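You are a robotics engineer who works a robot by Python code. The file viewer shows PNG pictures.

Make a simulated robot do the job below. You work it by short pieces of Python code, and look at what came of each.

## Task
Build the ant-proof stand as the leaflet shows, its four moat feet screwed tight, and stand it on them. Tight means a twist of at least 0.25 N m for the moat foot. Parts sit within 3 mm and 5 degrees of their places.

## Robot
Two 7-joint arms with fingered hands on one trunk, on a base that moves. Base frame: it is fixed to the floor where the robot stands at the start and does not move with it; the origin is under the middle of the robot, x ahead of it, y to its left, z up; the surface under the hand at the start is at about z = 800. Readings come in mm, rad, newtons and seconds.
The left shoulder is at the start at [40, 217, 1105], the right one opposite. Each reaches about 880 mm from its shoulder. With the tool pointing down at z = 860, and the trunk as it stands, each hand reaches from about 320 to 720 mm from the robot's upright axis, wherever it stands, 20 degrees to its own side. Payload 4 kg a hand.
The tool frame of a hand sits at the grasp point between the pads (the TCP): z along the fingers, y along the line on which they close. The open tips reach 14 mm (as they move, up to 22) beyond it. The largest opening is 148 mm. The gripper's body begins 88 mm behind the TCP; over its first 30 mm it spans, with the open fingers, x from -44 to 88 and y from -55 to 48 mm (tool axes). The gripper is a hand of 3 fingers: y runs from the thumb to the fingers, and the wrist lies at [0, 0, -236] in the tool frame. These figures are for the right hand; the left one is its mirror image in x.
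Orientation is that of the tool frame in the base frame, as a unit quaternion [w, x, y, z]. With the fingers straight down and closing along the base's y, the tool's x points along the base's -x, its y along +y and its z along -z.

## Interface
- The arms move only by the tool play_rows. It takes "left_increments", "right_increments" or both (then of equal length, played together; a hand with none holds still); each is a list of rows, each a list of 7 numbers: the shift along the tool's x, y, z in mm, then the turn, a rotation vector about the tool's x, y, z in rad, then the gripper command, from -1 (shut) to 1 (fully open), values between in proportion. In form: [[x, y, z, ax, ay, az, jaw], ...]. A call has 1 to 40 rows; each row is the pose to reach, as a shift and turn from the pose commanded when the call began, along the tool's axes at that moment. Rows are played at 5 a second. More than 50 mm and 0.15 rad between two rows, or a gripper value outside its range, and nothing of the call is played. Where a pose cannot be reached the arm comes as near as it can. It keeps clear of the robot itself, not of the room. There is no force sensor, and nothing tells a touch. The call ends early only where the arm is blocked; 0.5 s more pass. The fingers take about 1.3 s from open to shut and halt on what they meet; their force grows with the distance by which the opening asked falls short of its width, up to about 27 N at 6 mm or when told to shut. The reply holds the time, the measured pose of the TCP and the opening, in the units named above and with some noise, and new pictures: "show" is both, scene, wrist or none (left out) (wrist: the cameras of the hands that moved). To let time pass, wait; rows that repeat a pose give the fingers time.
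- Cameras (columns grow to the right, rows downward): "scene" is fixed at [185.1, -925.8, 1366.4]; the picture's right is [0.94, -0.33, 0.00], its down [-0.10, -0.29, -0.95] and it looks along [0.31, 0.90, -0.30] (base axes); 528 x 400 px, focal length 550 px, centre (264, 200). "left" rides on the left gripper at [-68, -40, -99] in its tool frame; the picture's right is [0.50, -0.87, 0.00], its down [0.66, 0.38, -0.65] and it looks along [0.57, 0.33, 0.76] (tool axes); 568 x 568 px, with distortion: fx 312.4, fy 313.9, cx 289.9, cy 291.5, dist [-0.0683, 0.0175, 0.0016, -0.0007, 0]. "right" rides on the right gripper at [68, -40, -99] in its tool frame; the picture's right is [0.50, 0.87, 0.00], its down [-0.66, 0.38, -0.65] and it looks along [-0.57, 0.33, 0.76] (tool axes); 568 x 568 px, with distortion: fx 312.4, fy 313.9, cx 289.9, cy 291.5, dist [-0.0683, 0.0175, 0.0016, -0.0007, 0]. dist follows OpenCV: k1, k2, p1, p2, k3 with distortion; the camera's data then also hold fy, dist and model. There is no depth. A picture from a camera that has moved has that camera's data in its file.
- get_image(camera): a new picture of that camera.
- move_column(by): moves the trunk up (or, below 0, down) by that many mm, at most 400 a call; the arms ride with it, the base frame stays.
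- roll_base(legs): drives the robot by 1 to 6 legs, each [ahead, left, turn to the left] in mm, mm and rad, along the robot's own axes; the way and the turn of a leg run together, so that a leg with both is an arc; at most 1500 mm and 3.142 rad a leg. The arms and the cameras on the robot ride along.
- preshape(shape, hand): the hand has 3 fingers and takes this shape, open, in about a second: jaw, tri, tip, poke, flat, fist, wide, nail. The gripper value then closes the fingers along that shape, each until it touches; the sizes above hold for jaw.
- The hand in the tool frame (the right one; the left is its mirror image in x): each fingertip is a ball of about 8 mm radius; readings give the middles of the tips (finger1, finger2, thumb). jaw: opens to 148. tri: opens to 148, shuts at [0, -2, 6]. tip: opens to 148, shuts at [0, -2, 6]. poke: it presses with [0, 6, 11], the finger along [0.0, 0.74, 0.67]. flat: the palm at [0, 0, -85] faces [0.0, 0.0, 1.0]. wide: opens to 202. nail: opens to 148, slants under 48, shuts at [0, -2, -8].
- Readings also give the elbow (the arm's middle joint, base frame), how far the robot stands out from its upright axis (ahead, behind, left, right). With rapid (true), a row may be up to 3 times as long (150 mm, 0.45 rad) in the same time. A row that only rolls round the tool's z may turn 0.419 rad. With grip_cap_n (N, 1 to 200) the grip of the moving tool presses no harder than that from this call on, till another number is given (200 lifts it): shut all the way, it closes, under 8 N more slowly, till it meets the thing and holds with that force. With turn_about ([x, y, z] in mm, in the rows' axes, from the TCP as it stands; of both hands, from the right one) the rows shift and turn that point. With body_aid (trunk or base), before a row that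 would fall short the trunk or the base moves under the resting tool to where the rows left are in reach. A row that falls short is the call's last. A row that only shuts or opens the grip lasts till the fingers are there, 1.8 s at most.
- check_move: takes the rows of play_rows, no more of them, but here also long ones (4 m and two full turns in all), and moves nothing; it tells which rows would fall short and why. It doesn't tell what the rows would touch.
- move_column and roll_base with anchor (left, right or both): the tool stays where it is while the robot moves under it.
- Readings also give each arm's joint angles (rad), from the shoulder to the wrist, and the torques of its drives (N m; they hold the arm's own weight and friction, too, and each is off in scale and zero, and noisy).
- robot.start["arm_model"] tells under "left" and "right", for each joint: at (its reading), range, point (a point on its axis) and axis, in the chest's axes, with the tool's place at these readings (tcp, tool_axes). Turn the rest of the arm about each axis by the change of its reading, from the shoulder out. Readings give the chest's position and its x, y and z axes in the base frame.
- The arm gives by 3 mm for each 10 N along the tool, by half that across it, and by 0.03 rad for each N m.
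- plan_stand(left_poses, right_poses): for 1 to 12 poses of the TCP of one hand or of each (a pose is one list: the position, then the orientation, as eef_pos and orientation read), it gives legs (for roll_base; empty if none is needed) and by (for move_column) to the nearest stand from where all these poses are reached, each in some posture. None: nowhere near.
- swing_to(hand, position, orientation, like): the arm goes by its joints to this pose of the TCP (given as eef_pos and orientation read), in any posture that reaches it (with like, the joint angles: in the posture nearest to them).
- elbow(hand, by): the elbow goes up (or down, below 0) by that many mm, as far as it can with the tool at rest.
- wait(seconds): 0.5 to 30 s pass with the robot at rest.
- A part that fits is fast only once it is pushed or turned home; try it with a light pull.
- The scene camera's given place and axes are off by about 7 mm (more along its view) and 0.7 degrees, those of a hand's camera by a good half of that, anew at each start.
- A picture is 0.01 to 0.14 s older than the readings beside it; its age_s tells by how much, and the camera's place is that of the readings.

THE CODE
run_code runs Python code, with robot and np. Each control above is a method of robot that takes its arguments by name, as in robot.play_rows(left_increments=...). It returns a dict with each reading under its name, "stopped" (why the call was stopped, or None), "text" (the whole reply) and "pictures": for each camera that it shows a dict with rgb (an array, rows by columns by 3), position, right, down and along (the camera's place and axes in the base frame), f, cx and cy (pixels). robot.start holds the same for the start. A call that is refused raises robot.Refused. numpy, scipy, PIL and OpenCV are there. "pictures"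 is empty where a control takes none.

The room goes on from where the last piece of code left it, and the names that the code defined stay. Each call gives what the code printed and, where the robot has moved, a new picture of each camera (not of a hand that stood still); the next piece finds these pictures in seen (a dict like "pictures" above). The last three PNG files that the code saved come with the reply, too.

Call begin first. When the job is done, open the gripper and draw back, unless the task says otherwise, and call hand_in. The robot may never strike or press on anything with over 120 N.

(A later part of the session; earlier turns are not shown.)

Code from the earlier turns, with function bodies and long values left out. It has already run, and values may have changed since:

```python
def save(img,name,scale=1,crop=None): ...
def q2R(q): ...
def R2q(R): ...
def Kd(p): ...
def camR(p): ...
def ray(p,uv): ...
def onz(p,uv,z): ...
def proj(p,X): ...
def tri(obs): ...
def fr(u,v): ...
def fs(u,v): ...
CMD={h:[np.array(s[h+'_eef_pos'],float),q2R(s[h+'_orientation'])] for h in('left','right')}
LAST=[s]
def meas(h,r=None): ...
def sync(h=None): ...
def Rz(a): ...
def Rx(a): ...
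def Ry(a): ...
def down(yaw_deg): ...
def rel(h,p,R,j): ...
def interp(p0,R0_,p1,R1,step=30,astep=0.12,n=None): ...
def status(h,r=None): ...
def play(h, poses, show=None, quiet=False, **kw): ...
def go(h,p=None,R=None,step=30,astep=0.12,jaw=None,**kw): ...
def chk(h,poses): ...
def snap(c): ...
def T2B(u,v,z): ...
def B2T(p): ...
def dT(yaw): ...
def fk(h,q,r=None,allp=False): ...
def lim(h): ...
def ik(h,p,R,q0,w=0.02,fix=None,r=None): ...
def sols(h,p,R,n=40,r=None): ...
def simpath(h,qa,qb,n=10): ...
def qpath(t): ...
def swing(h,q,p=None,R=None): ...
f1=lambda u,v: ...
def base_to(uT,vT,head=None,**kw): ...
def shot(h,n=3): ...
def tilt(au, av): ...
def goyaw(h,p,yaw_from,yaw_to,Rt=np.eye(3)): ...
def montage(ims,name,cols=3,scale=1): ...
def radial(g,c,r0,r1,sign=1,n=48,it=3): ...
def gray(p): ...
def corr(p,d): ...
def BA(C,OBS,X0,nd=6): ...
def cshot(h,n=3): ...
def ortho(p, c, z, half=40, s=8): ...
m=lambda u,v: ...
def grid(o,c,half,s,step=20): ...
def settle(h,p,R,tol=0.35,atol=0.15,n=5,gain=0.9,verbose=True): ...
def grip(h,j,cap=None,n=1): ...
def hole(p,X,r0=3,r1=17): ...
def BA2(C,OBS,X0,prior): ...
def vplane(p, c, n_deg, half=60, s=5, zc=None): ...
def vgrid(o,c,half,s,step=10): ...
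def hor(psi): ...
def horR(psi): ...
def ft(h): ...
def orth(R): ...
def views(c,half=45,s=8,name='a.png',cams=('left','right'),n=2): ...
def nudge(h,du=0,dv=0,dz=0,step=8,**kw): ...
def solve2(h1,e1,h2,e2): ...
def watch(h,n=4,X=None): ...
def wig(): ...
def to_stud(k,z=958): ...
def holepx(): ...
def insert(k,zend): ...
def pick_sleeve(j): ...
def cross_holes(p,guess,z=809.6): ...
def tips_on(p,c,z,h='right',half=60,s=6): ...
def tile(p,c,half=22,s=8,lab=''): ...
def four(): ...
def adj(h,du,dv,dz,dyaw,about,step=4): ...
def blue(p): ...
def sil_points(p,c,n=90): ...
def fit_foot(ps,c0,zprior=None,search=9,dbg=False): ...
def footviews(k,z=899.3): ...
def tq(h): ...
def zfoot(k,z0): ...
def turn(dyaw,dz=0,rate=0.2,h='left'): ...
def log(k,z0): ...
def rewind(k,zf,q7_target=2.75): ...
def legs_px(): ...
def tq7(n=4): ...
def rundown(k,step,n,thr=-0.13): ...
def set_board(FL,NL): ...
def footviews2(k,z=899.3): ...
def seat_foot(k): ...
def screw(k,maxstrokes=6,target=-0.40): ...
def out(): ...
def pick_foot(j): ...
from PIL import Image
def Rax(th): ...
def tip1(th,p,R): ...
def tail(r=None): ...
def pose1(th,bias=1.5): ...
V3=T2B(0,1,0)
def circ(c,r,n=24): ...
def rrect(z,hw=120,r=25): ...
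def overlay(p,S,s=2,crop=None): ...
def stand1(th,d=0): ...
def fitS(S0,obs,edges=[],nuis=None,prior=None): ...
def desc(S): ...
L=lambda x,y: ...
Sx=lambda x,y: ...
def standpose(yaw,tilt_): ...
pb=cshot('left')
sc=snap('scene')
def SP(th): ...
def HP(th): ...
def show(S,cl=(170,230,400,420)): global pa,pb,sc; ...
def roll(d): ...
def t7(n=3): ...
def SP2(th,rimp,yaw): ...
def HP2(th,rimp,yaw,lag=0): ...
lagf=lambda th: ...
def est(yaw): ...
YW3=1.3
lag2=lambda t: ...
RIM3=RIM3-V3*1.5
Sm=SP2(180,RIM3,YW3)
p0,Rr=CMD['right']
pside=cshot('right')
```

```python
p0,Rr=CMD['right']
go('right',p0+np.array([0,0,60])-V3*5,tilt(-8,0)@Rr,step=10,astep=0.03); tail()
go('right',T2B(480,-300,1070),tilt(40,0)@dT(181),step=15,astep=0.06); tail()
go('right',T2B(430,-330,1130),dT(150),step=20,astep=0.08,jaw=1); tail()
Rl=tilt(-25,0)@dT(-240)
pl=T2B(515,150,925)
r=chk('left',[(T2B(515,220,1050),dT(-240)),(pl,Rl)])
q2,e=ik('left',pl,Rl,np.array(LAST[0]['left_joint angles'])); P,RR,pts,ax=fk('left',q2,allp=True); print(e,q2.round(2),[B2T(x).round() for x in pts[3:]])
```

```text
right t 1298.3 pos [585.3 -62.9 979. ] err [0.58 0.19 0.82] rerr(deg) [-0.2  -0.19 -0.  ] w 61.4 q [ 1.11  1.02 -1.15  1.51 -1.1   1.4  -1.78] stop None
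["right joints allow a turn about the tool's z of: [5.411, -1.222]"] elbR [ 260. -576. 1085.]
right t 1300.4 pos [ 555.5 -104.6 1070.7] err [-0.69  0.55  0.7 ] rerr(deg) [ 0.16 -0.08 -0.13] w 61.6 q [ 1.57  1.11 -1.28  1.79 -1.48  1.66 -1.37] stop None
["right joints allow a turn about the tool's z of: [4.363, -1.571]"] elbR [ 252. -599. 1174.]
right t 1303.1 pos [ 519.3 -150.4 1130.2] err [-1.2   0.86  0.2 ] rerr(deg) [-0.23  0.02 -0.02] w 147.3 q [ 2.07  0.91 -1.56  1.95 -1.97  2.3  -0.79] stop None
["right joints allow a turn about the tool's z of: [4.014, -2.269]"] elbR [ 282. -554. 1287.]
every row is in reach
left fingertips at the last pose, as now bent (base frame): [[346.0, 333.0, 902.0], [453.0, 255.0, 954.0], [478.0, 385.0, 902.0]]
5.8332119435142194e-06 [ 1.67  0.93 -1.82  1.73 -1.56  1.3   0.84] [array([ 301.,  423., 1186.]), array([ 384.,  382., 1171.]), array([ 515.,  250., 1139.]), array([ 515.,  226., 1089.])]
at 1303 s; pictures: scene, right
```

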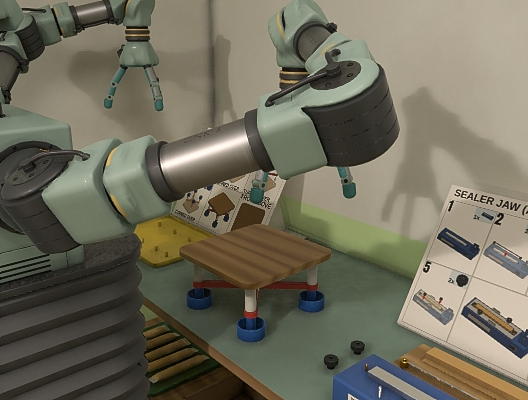

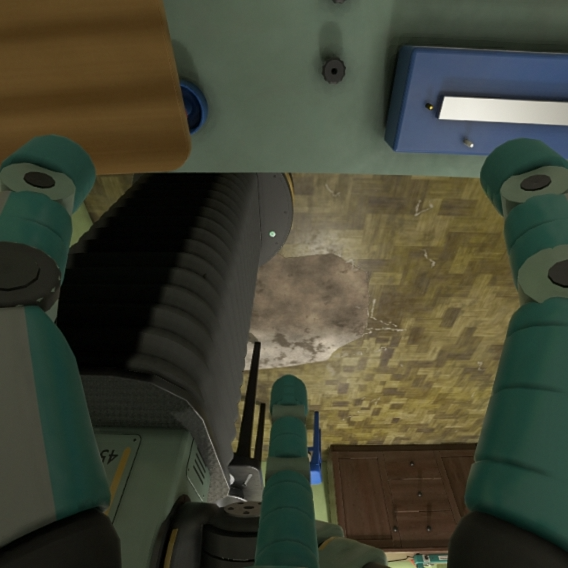

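```python
go('left',T2B(530,190,1060),dT(-240),step=20); print(B2T(LAST[0]['left_elbow']))
go('left',T2B(530,140,915),tilt(-18,0)@dT(-240),step=15,astep=0.04); print(B2T(LAST[0]['left_elbow']))
pb=cshot('left'); sc=snap('scene')
im=np.clip(255*(pb['rgb']/255.)**0.7,0,255).astype(np.uint8)[::-1,::-1]
Image.fromarray(im[100:420,90:470]).resize((1140,960),Image.LANCZOS).save('b.png')
Image.fromarray(overlay(pb,Sm,2)).save('a.png')
s0=robot.start['pictures']['scene']['rgb']
Image.fromarray(np.hstack([s0,sc['rgb']])).resize((1584,600),Image.LANCZOS).save('s.png')
```

```text
left t 1306.3 pos [ 425.6  370.9 1059.6] err [ 0.82  1.36 -0.4 ] rerr(deg) [0.04 0.11 0.16] w 146.9 q [ 2.03  0.76 -1.86  1.65 -1.87  1.93  0.75] stop None
[ 320.31  378.07 1286.1 ]
left t 1309.2 pos [441.3 323.4 914.2] err [-1.64  0.44 -0.8 ] rerr(deg) [-0.    0.11  0.02] w 146.9 q [ 1.59  0.85 -1.7   1.72 -1.78  1.45  0.93] stop None
[ 323.26  404.08 1172.5 ]
at 1309 s; pictures: scene, left, b.png, a.png, s.png
```

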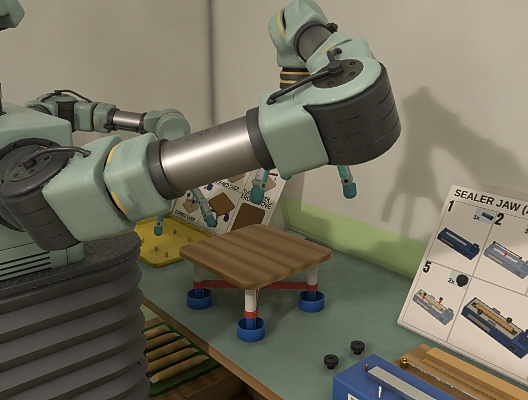

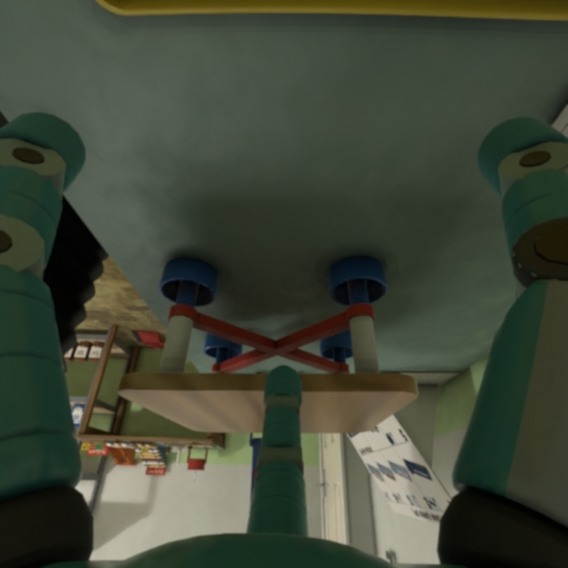

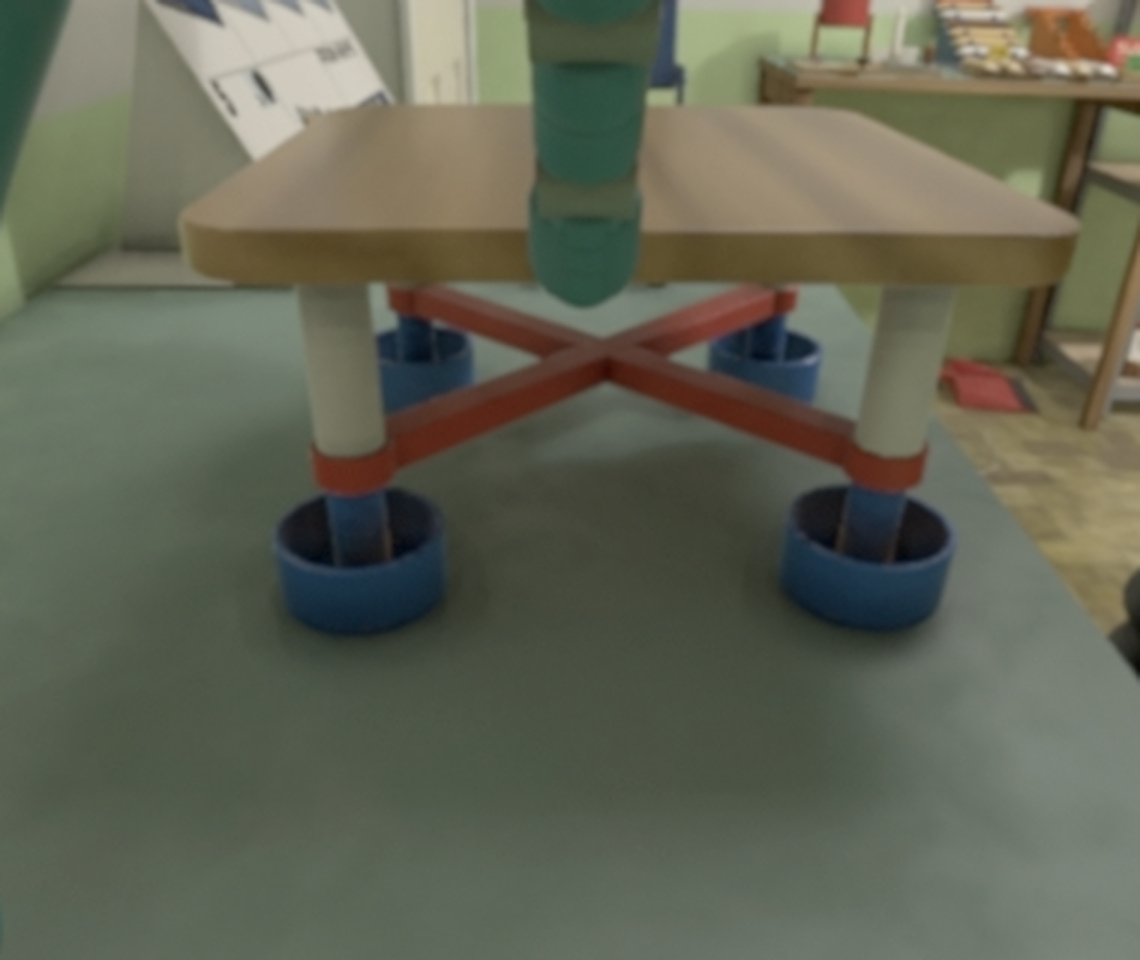

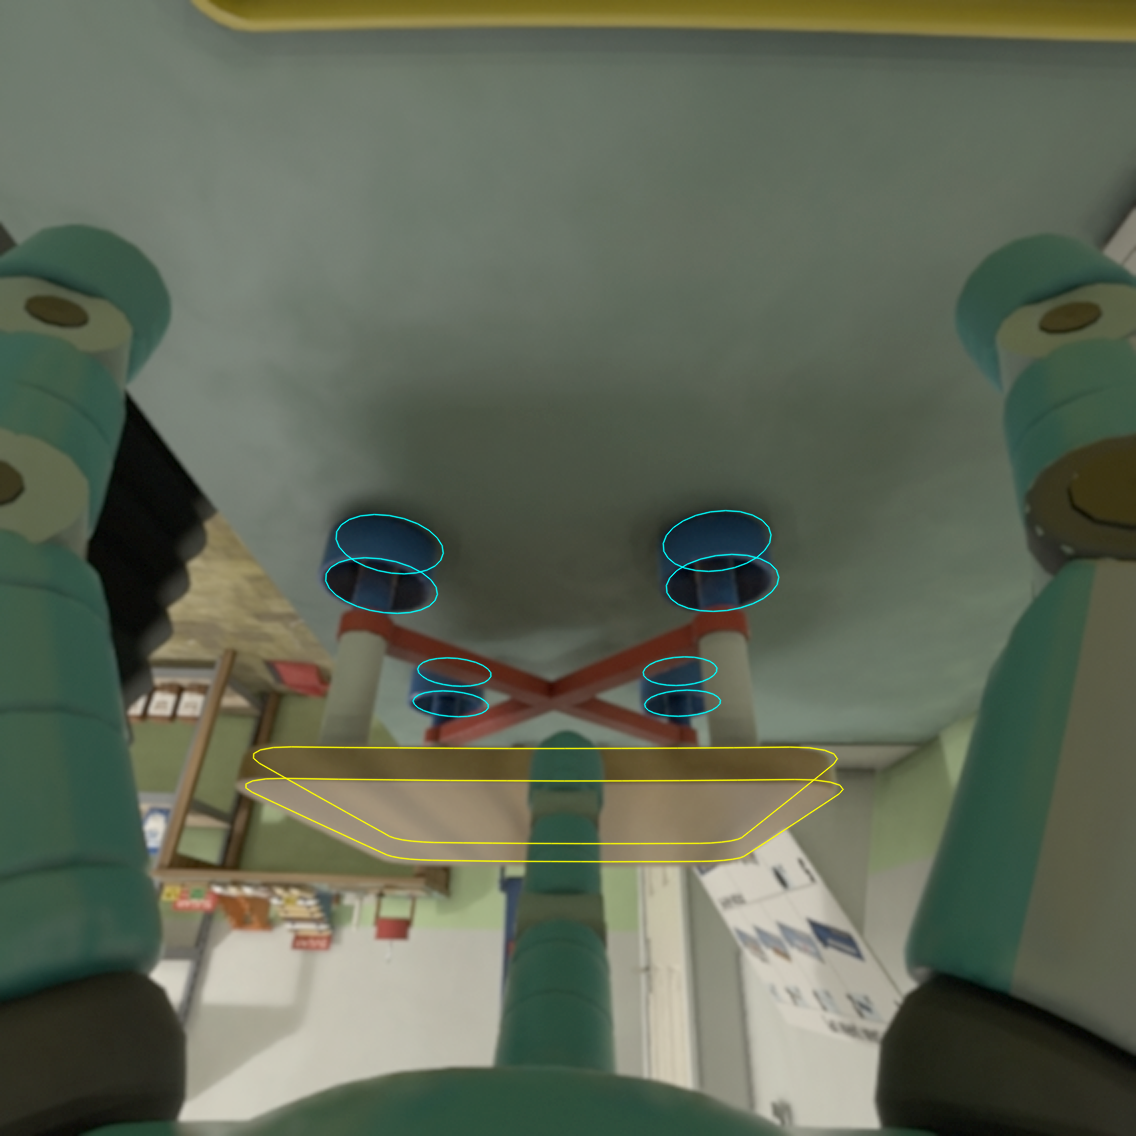

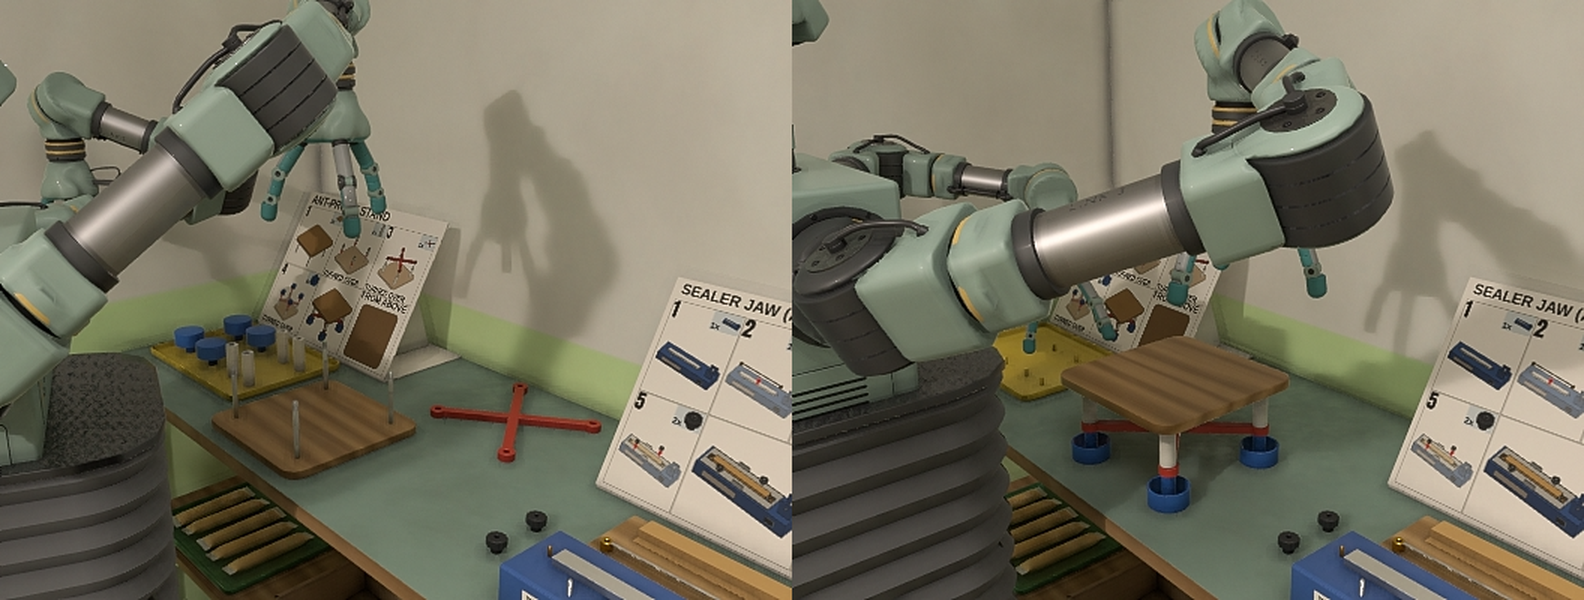

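```python
go('left',T2B(530,190,1060),dT(-240),step=20)
go('left',T2B(490,240,1150),dT(-240),step=20); print(B2T(LAST[0]['left_elbow']))
r=robot.wait(seconds=2); LAST[0]=r
print(r['left_gripper_width'],r['right_gripper_width'],B2T(r['left_eef_pos']),B2T(r['right_eef_pos']))
```

```text
left t 1311.5 pos [ 423.   368.8 1058.9] err [-1.78 -0.74 -1.1 ] rerr(deg) [-0.    0.    0.16] w 146.9 q [ 2.01  0.77 -1.84  1.67 -1.88  1.93  0.76] stop None
left t 1313.2 pos [ 369.2  403.4 1150.3] err [-0.15  1.8   0.3 ] rerr(deg) [-0.15 -0.07  0.06] w 146.9 q [ 2.26  0.86 -1.91  1.65 -1.87  2.15  0.53] stop None
[ 268.72  406.24 1327.7 ]
146.9 147.3 [ 490.61  241.7  1150.4 ] [ 429.31 -329.02 1130.1 ]
at 1315 s; pictures: scene, left
```

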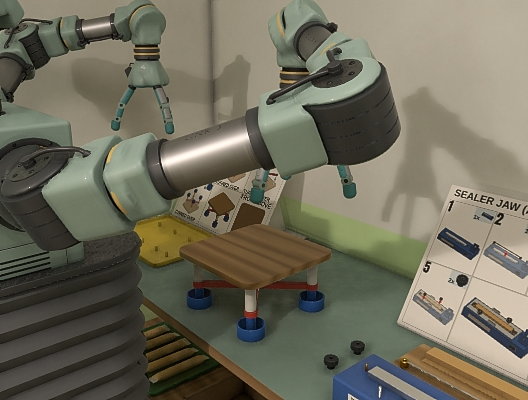

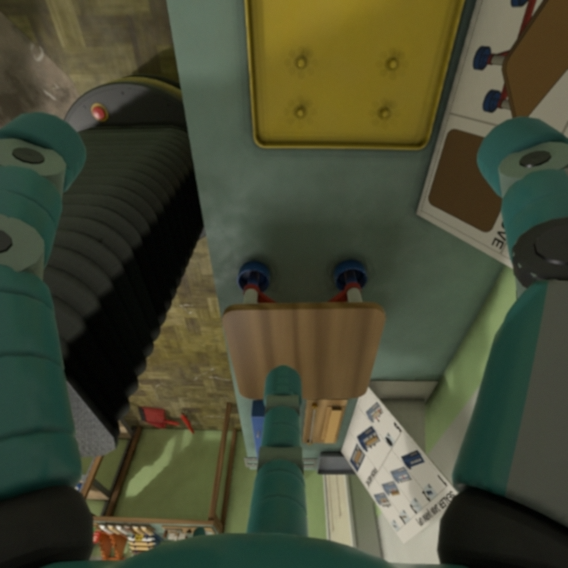

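Request:
hand_in()

```text
Handed in.
```

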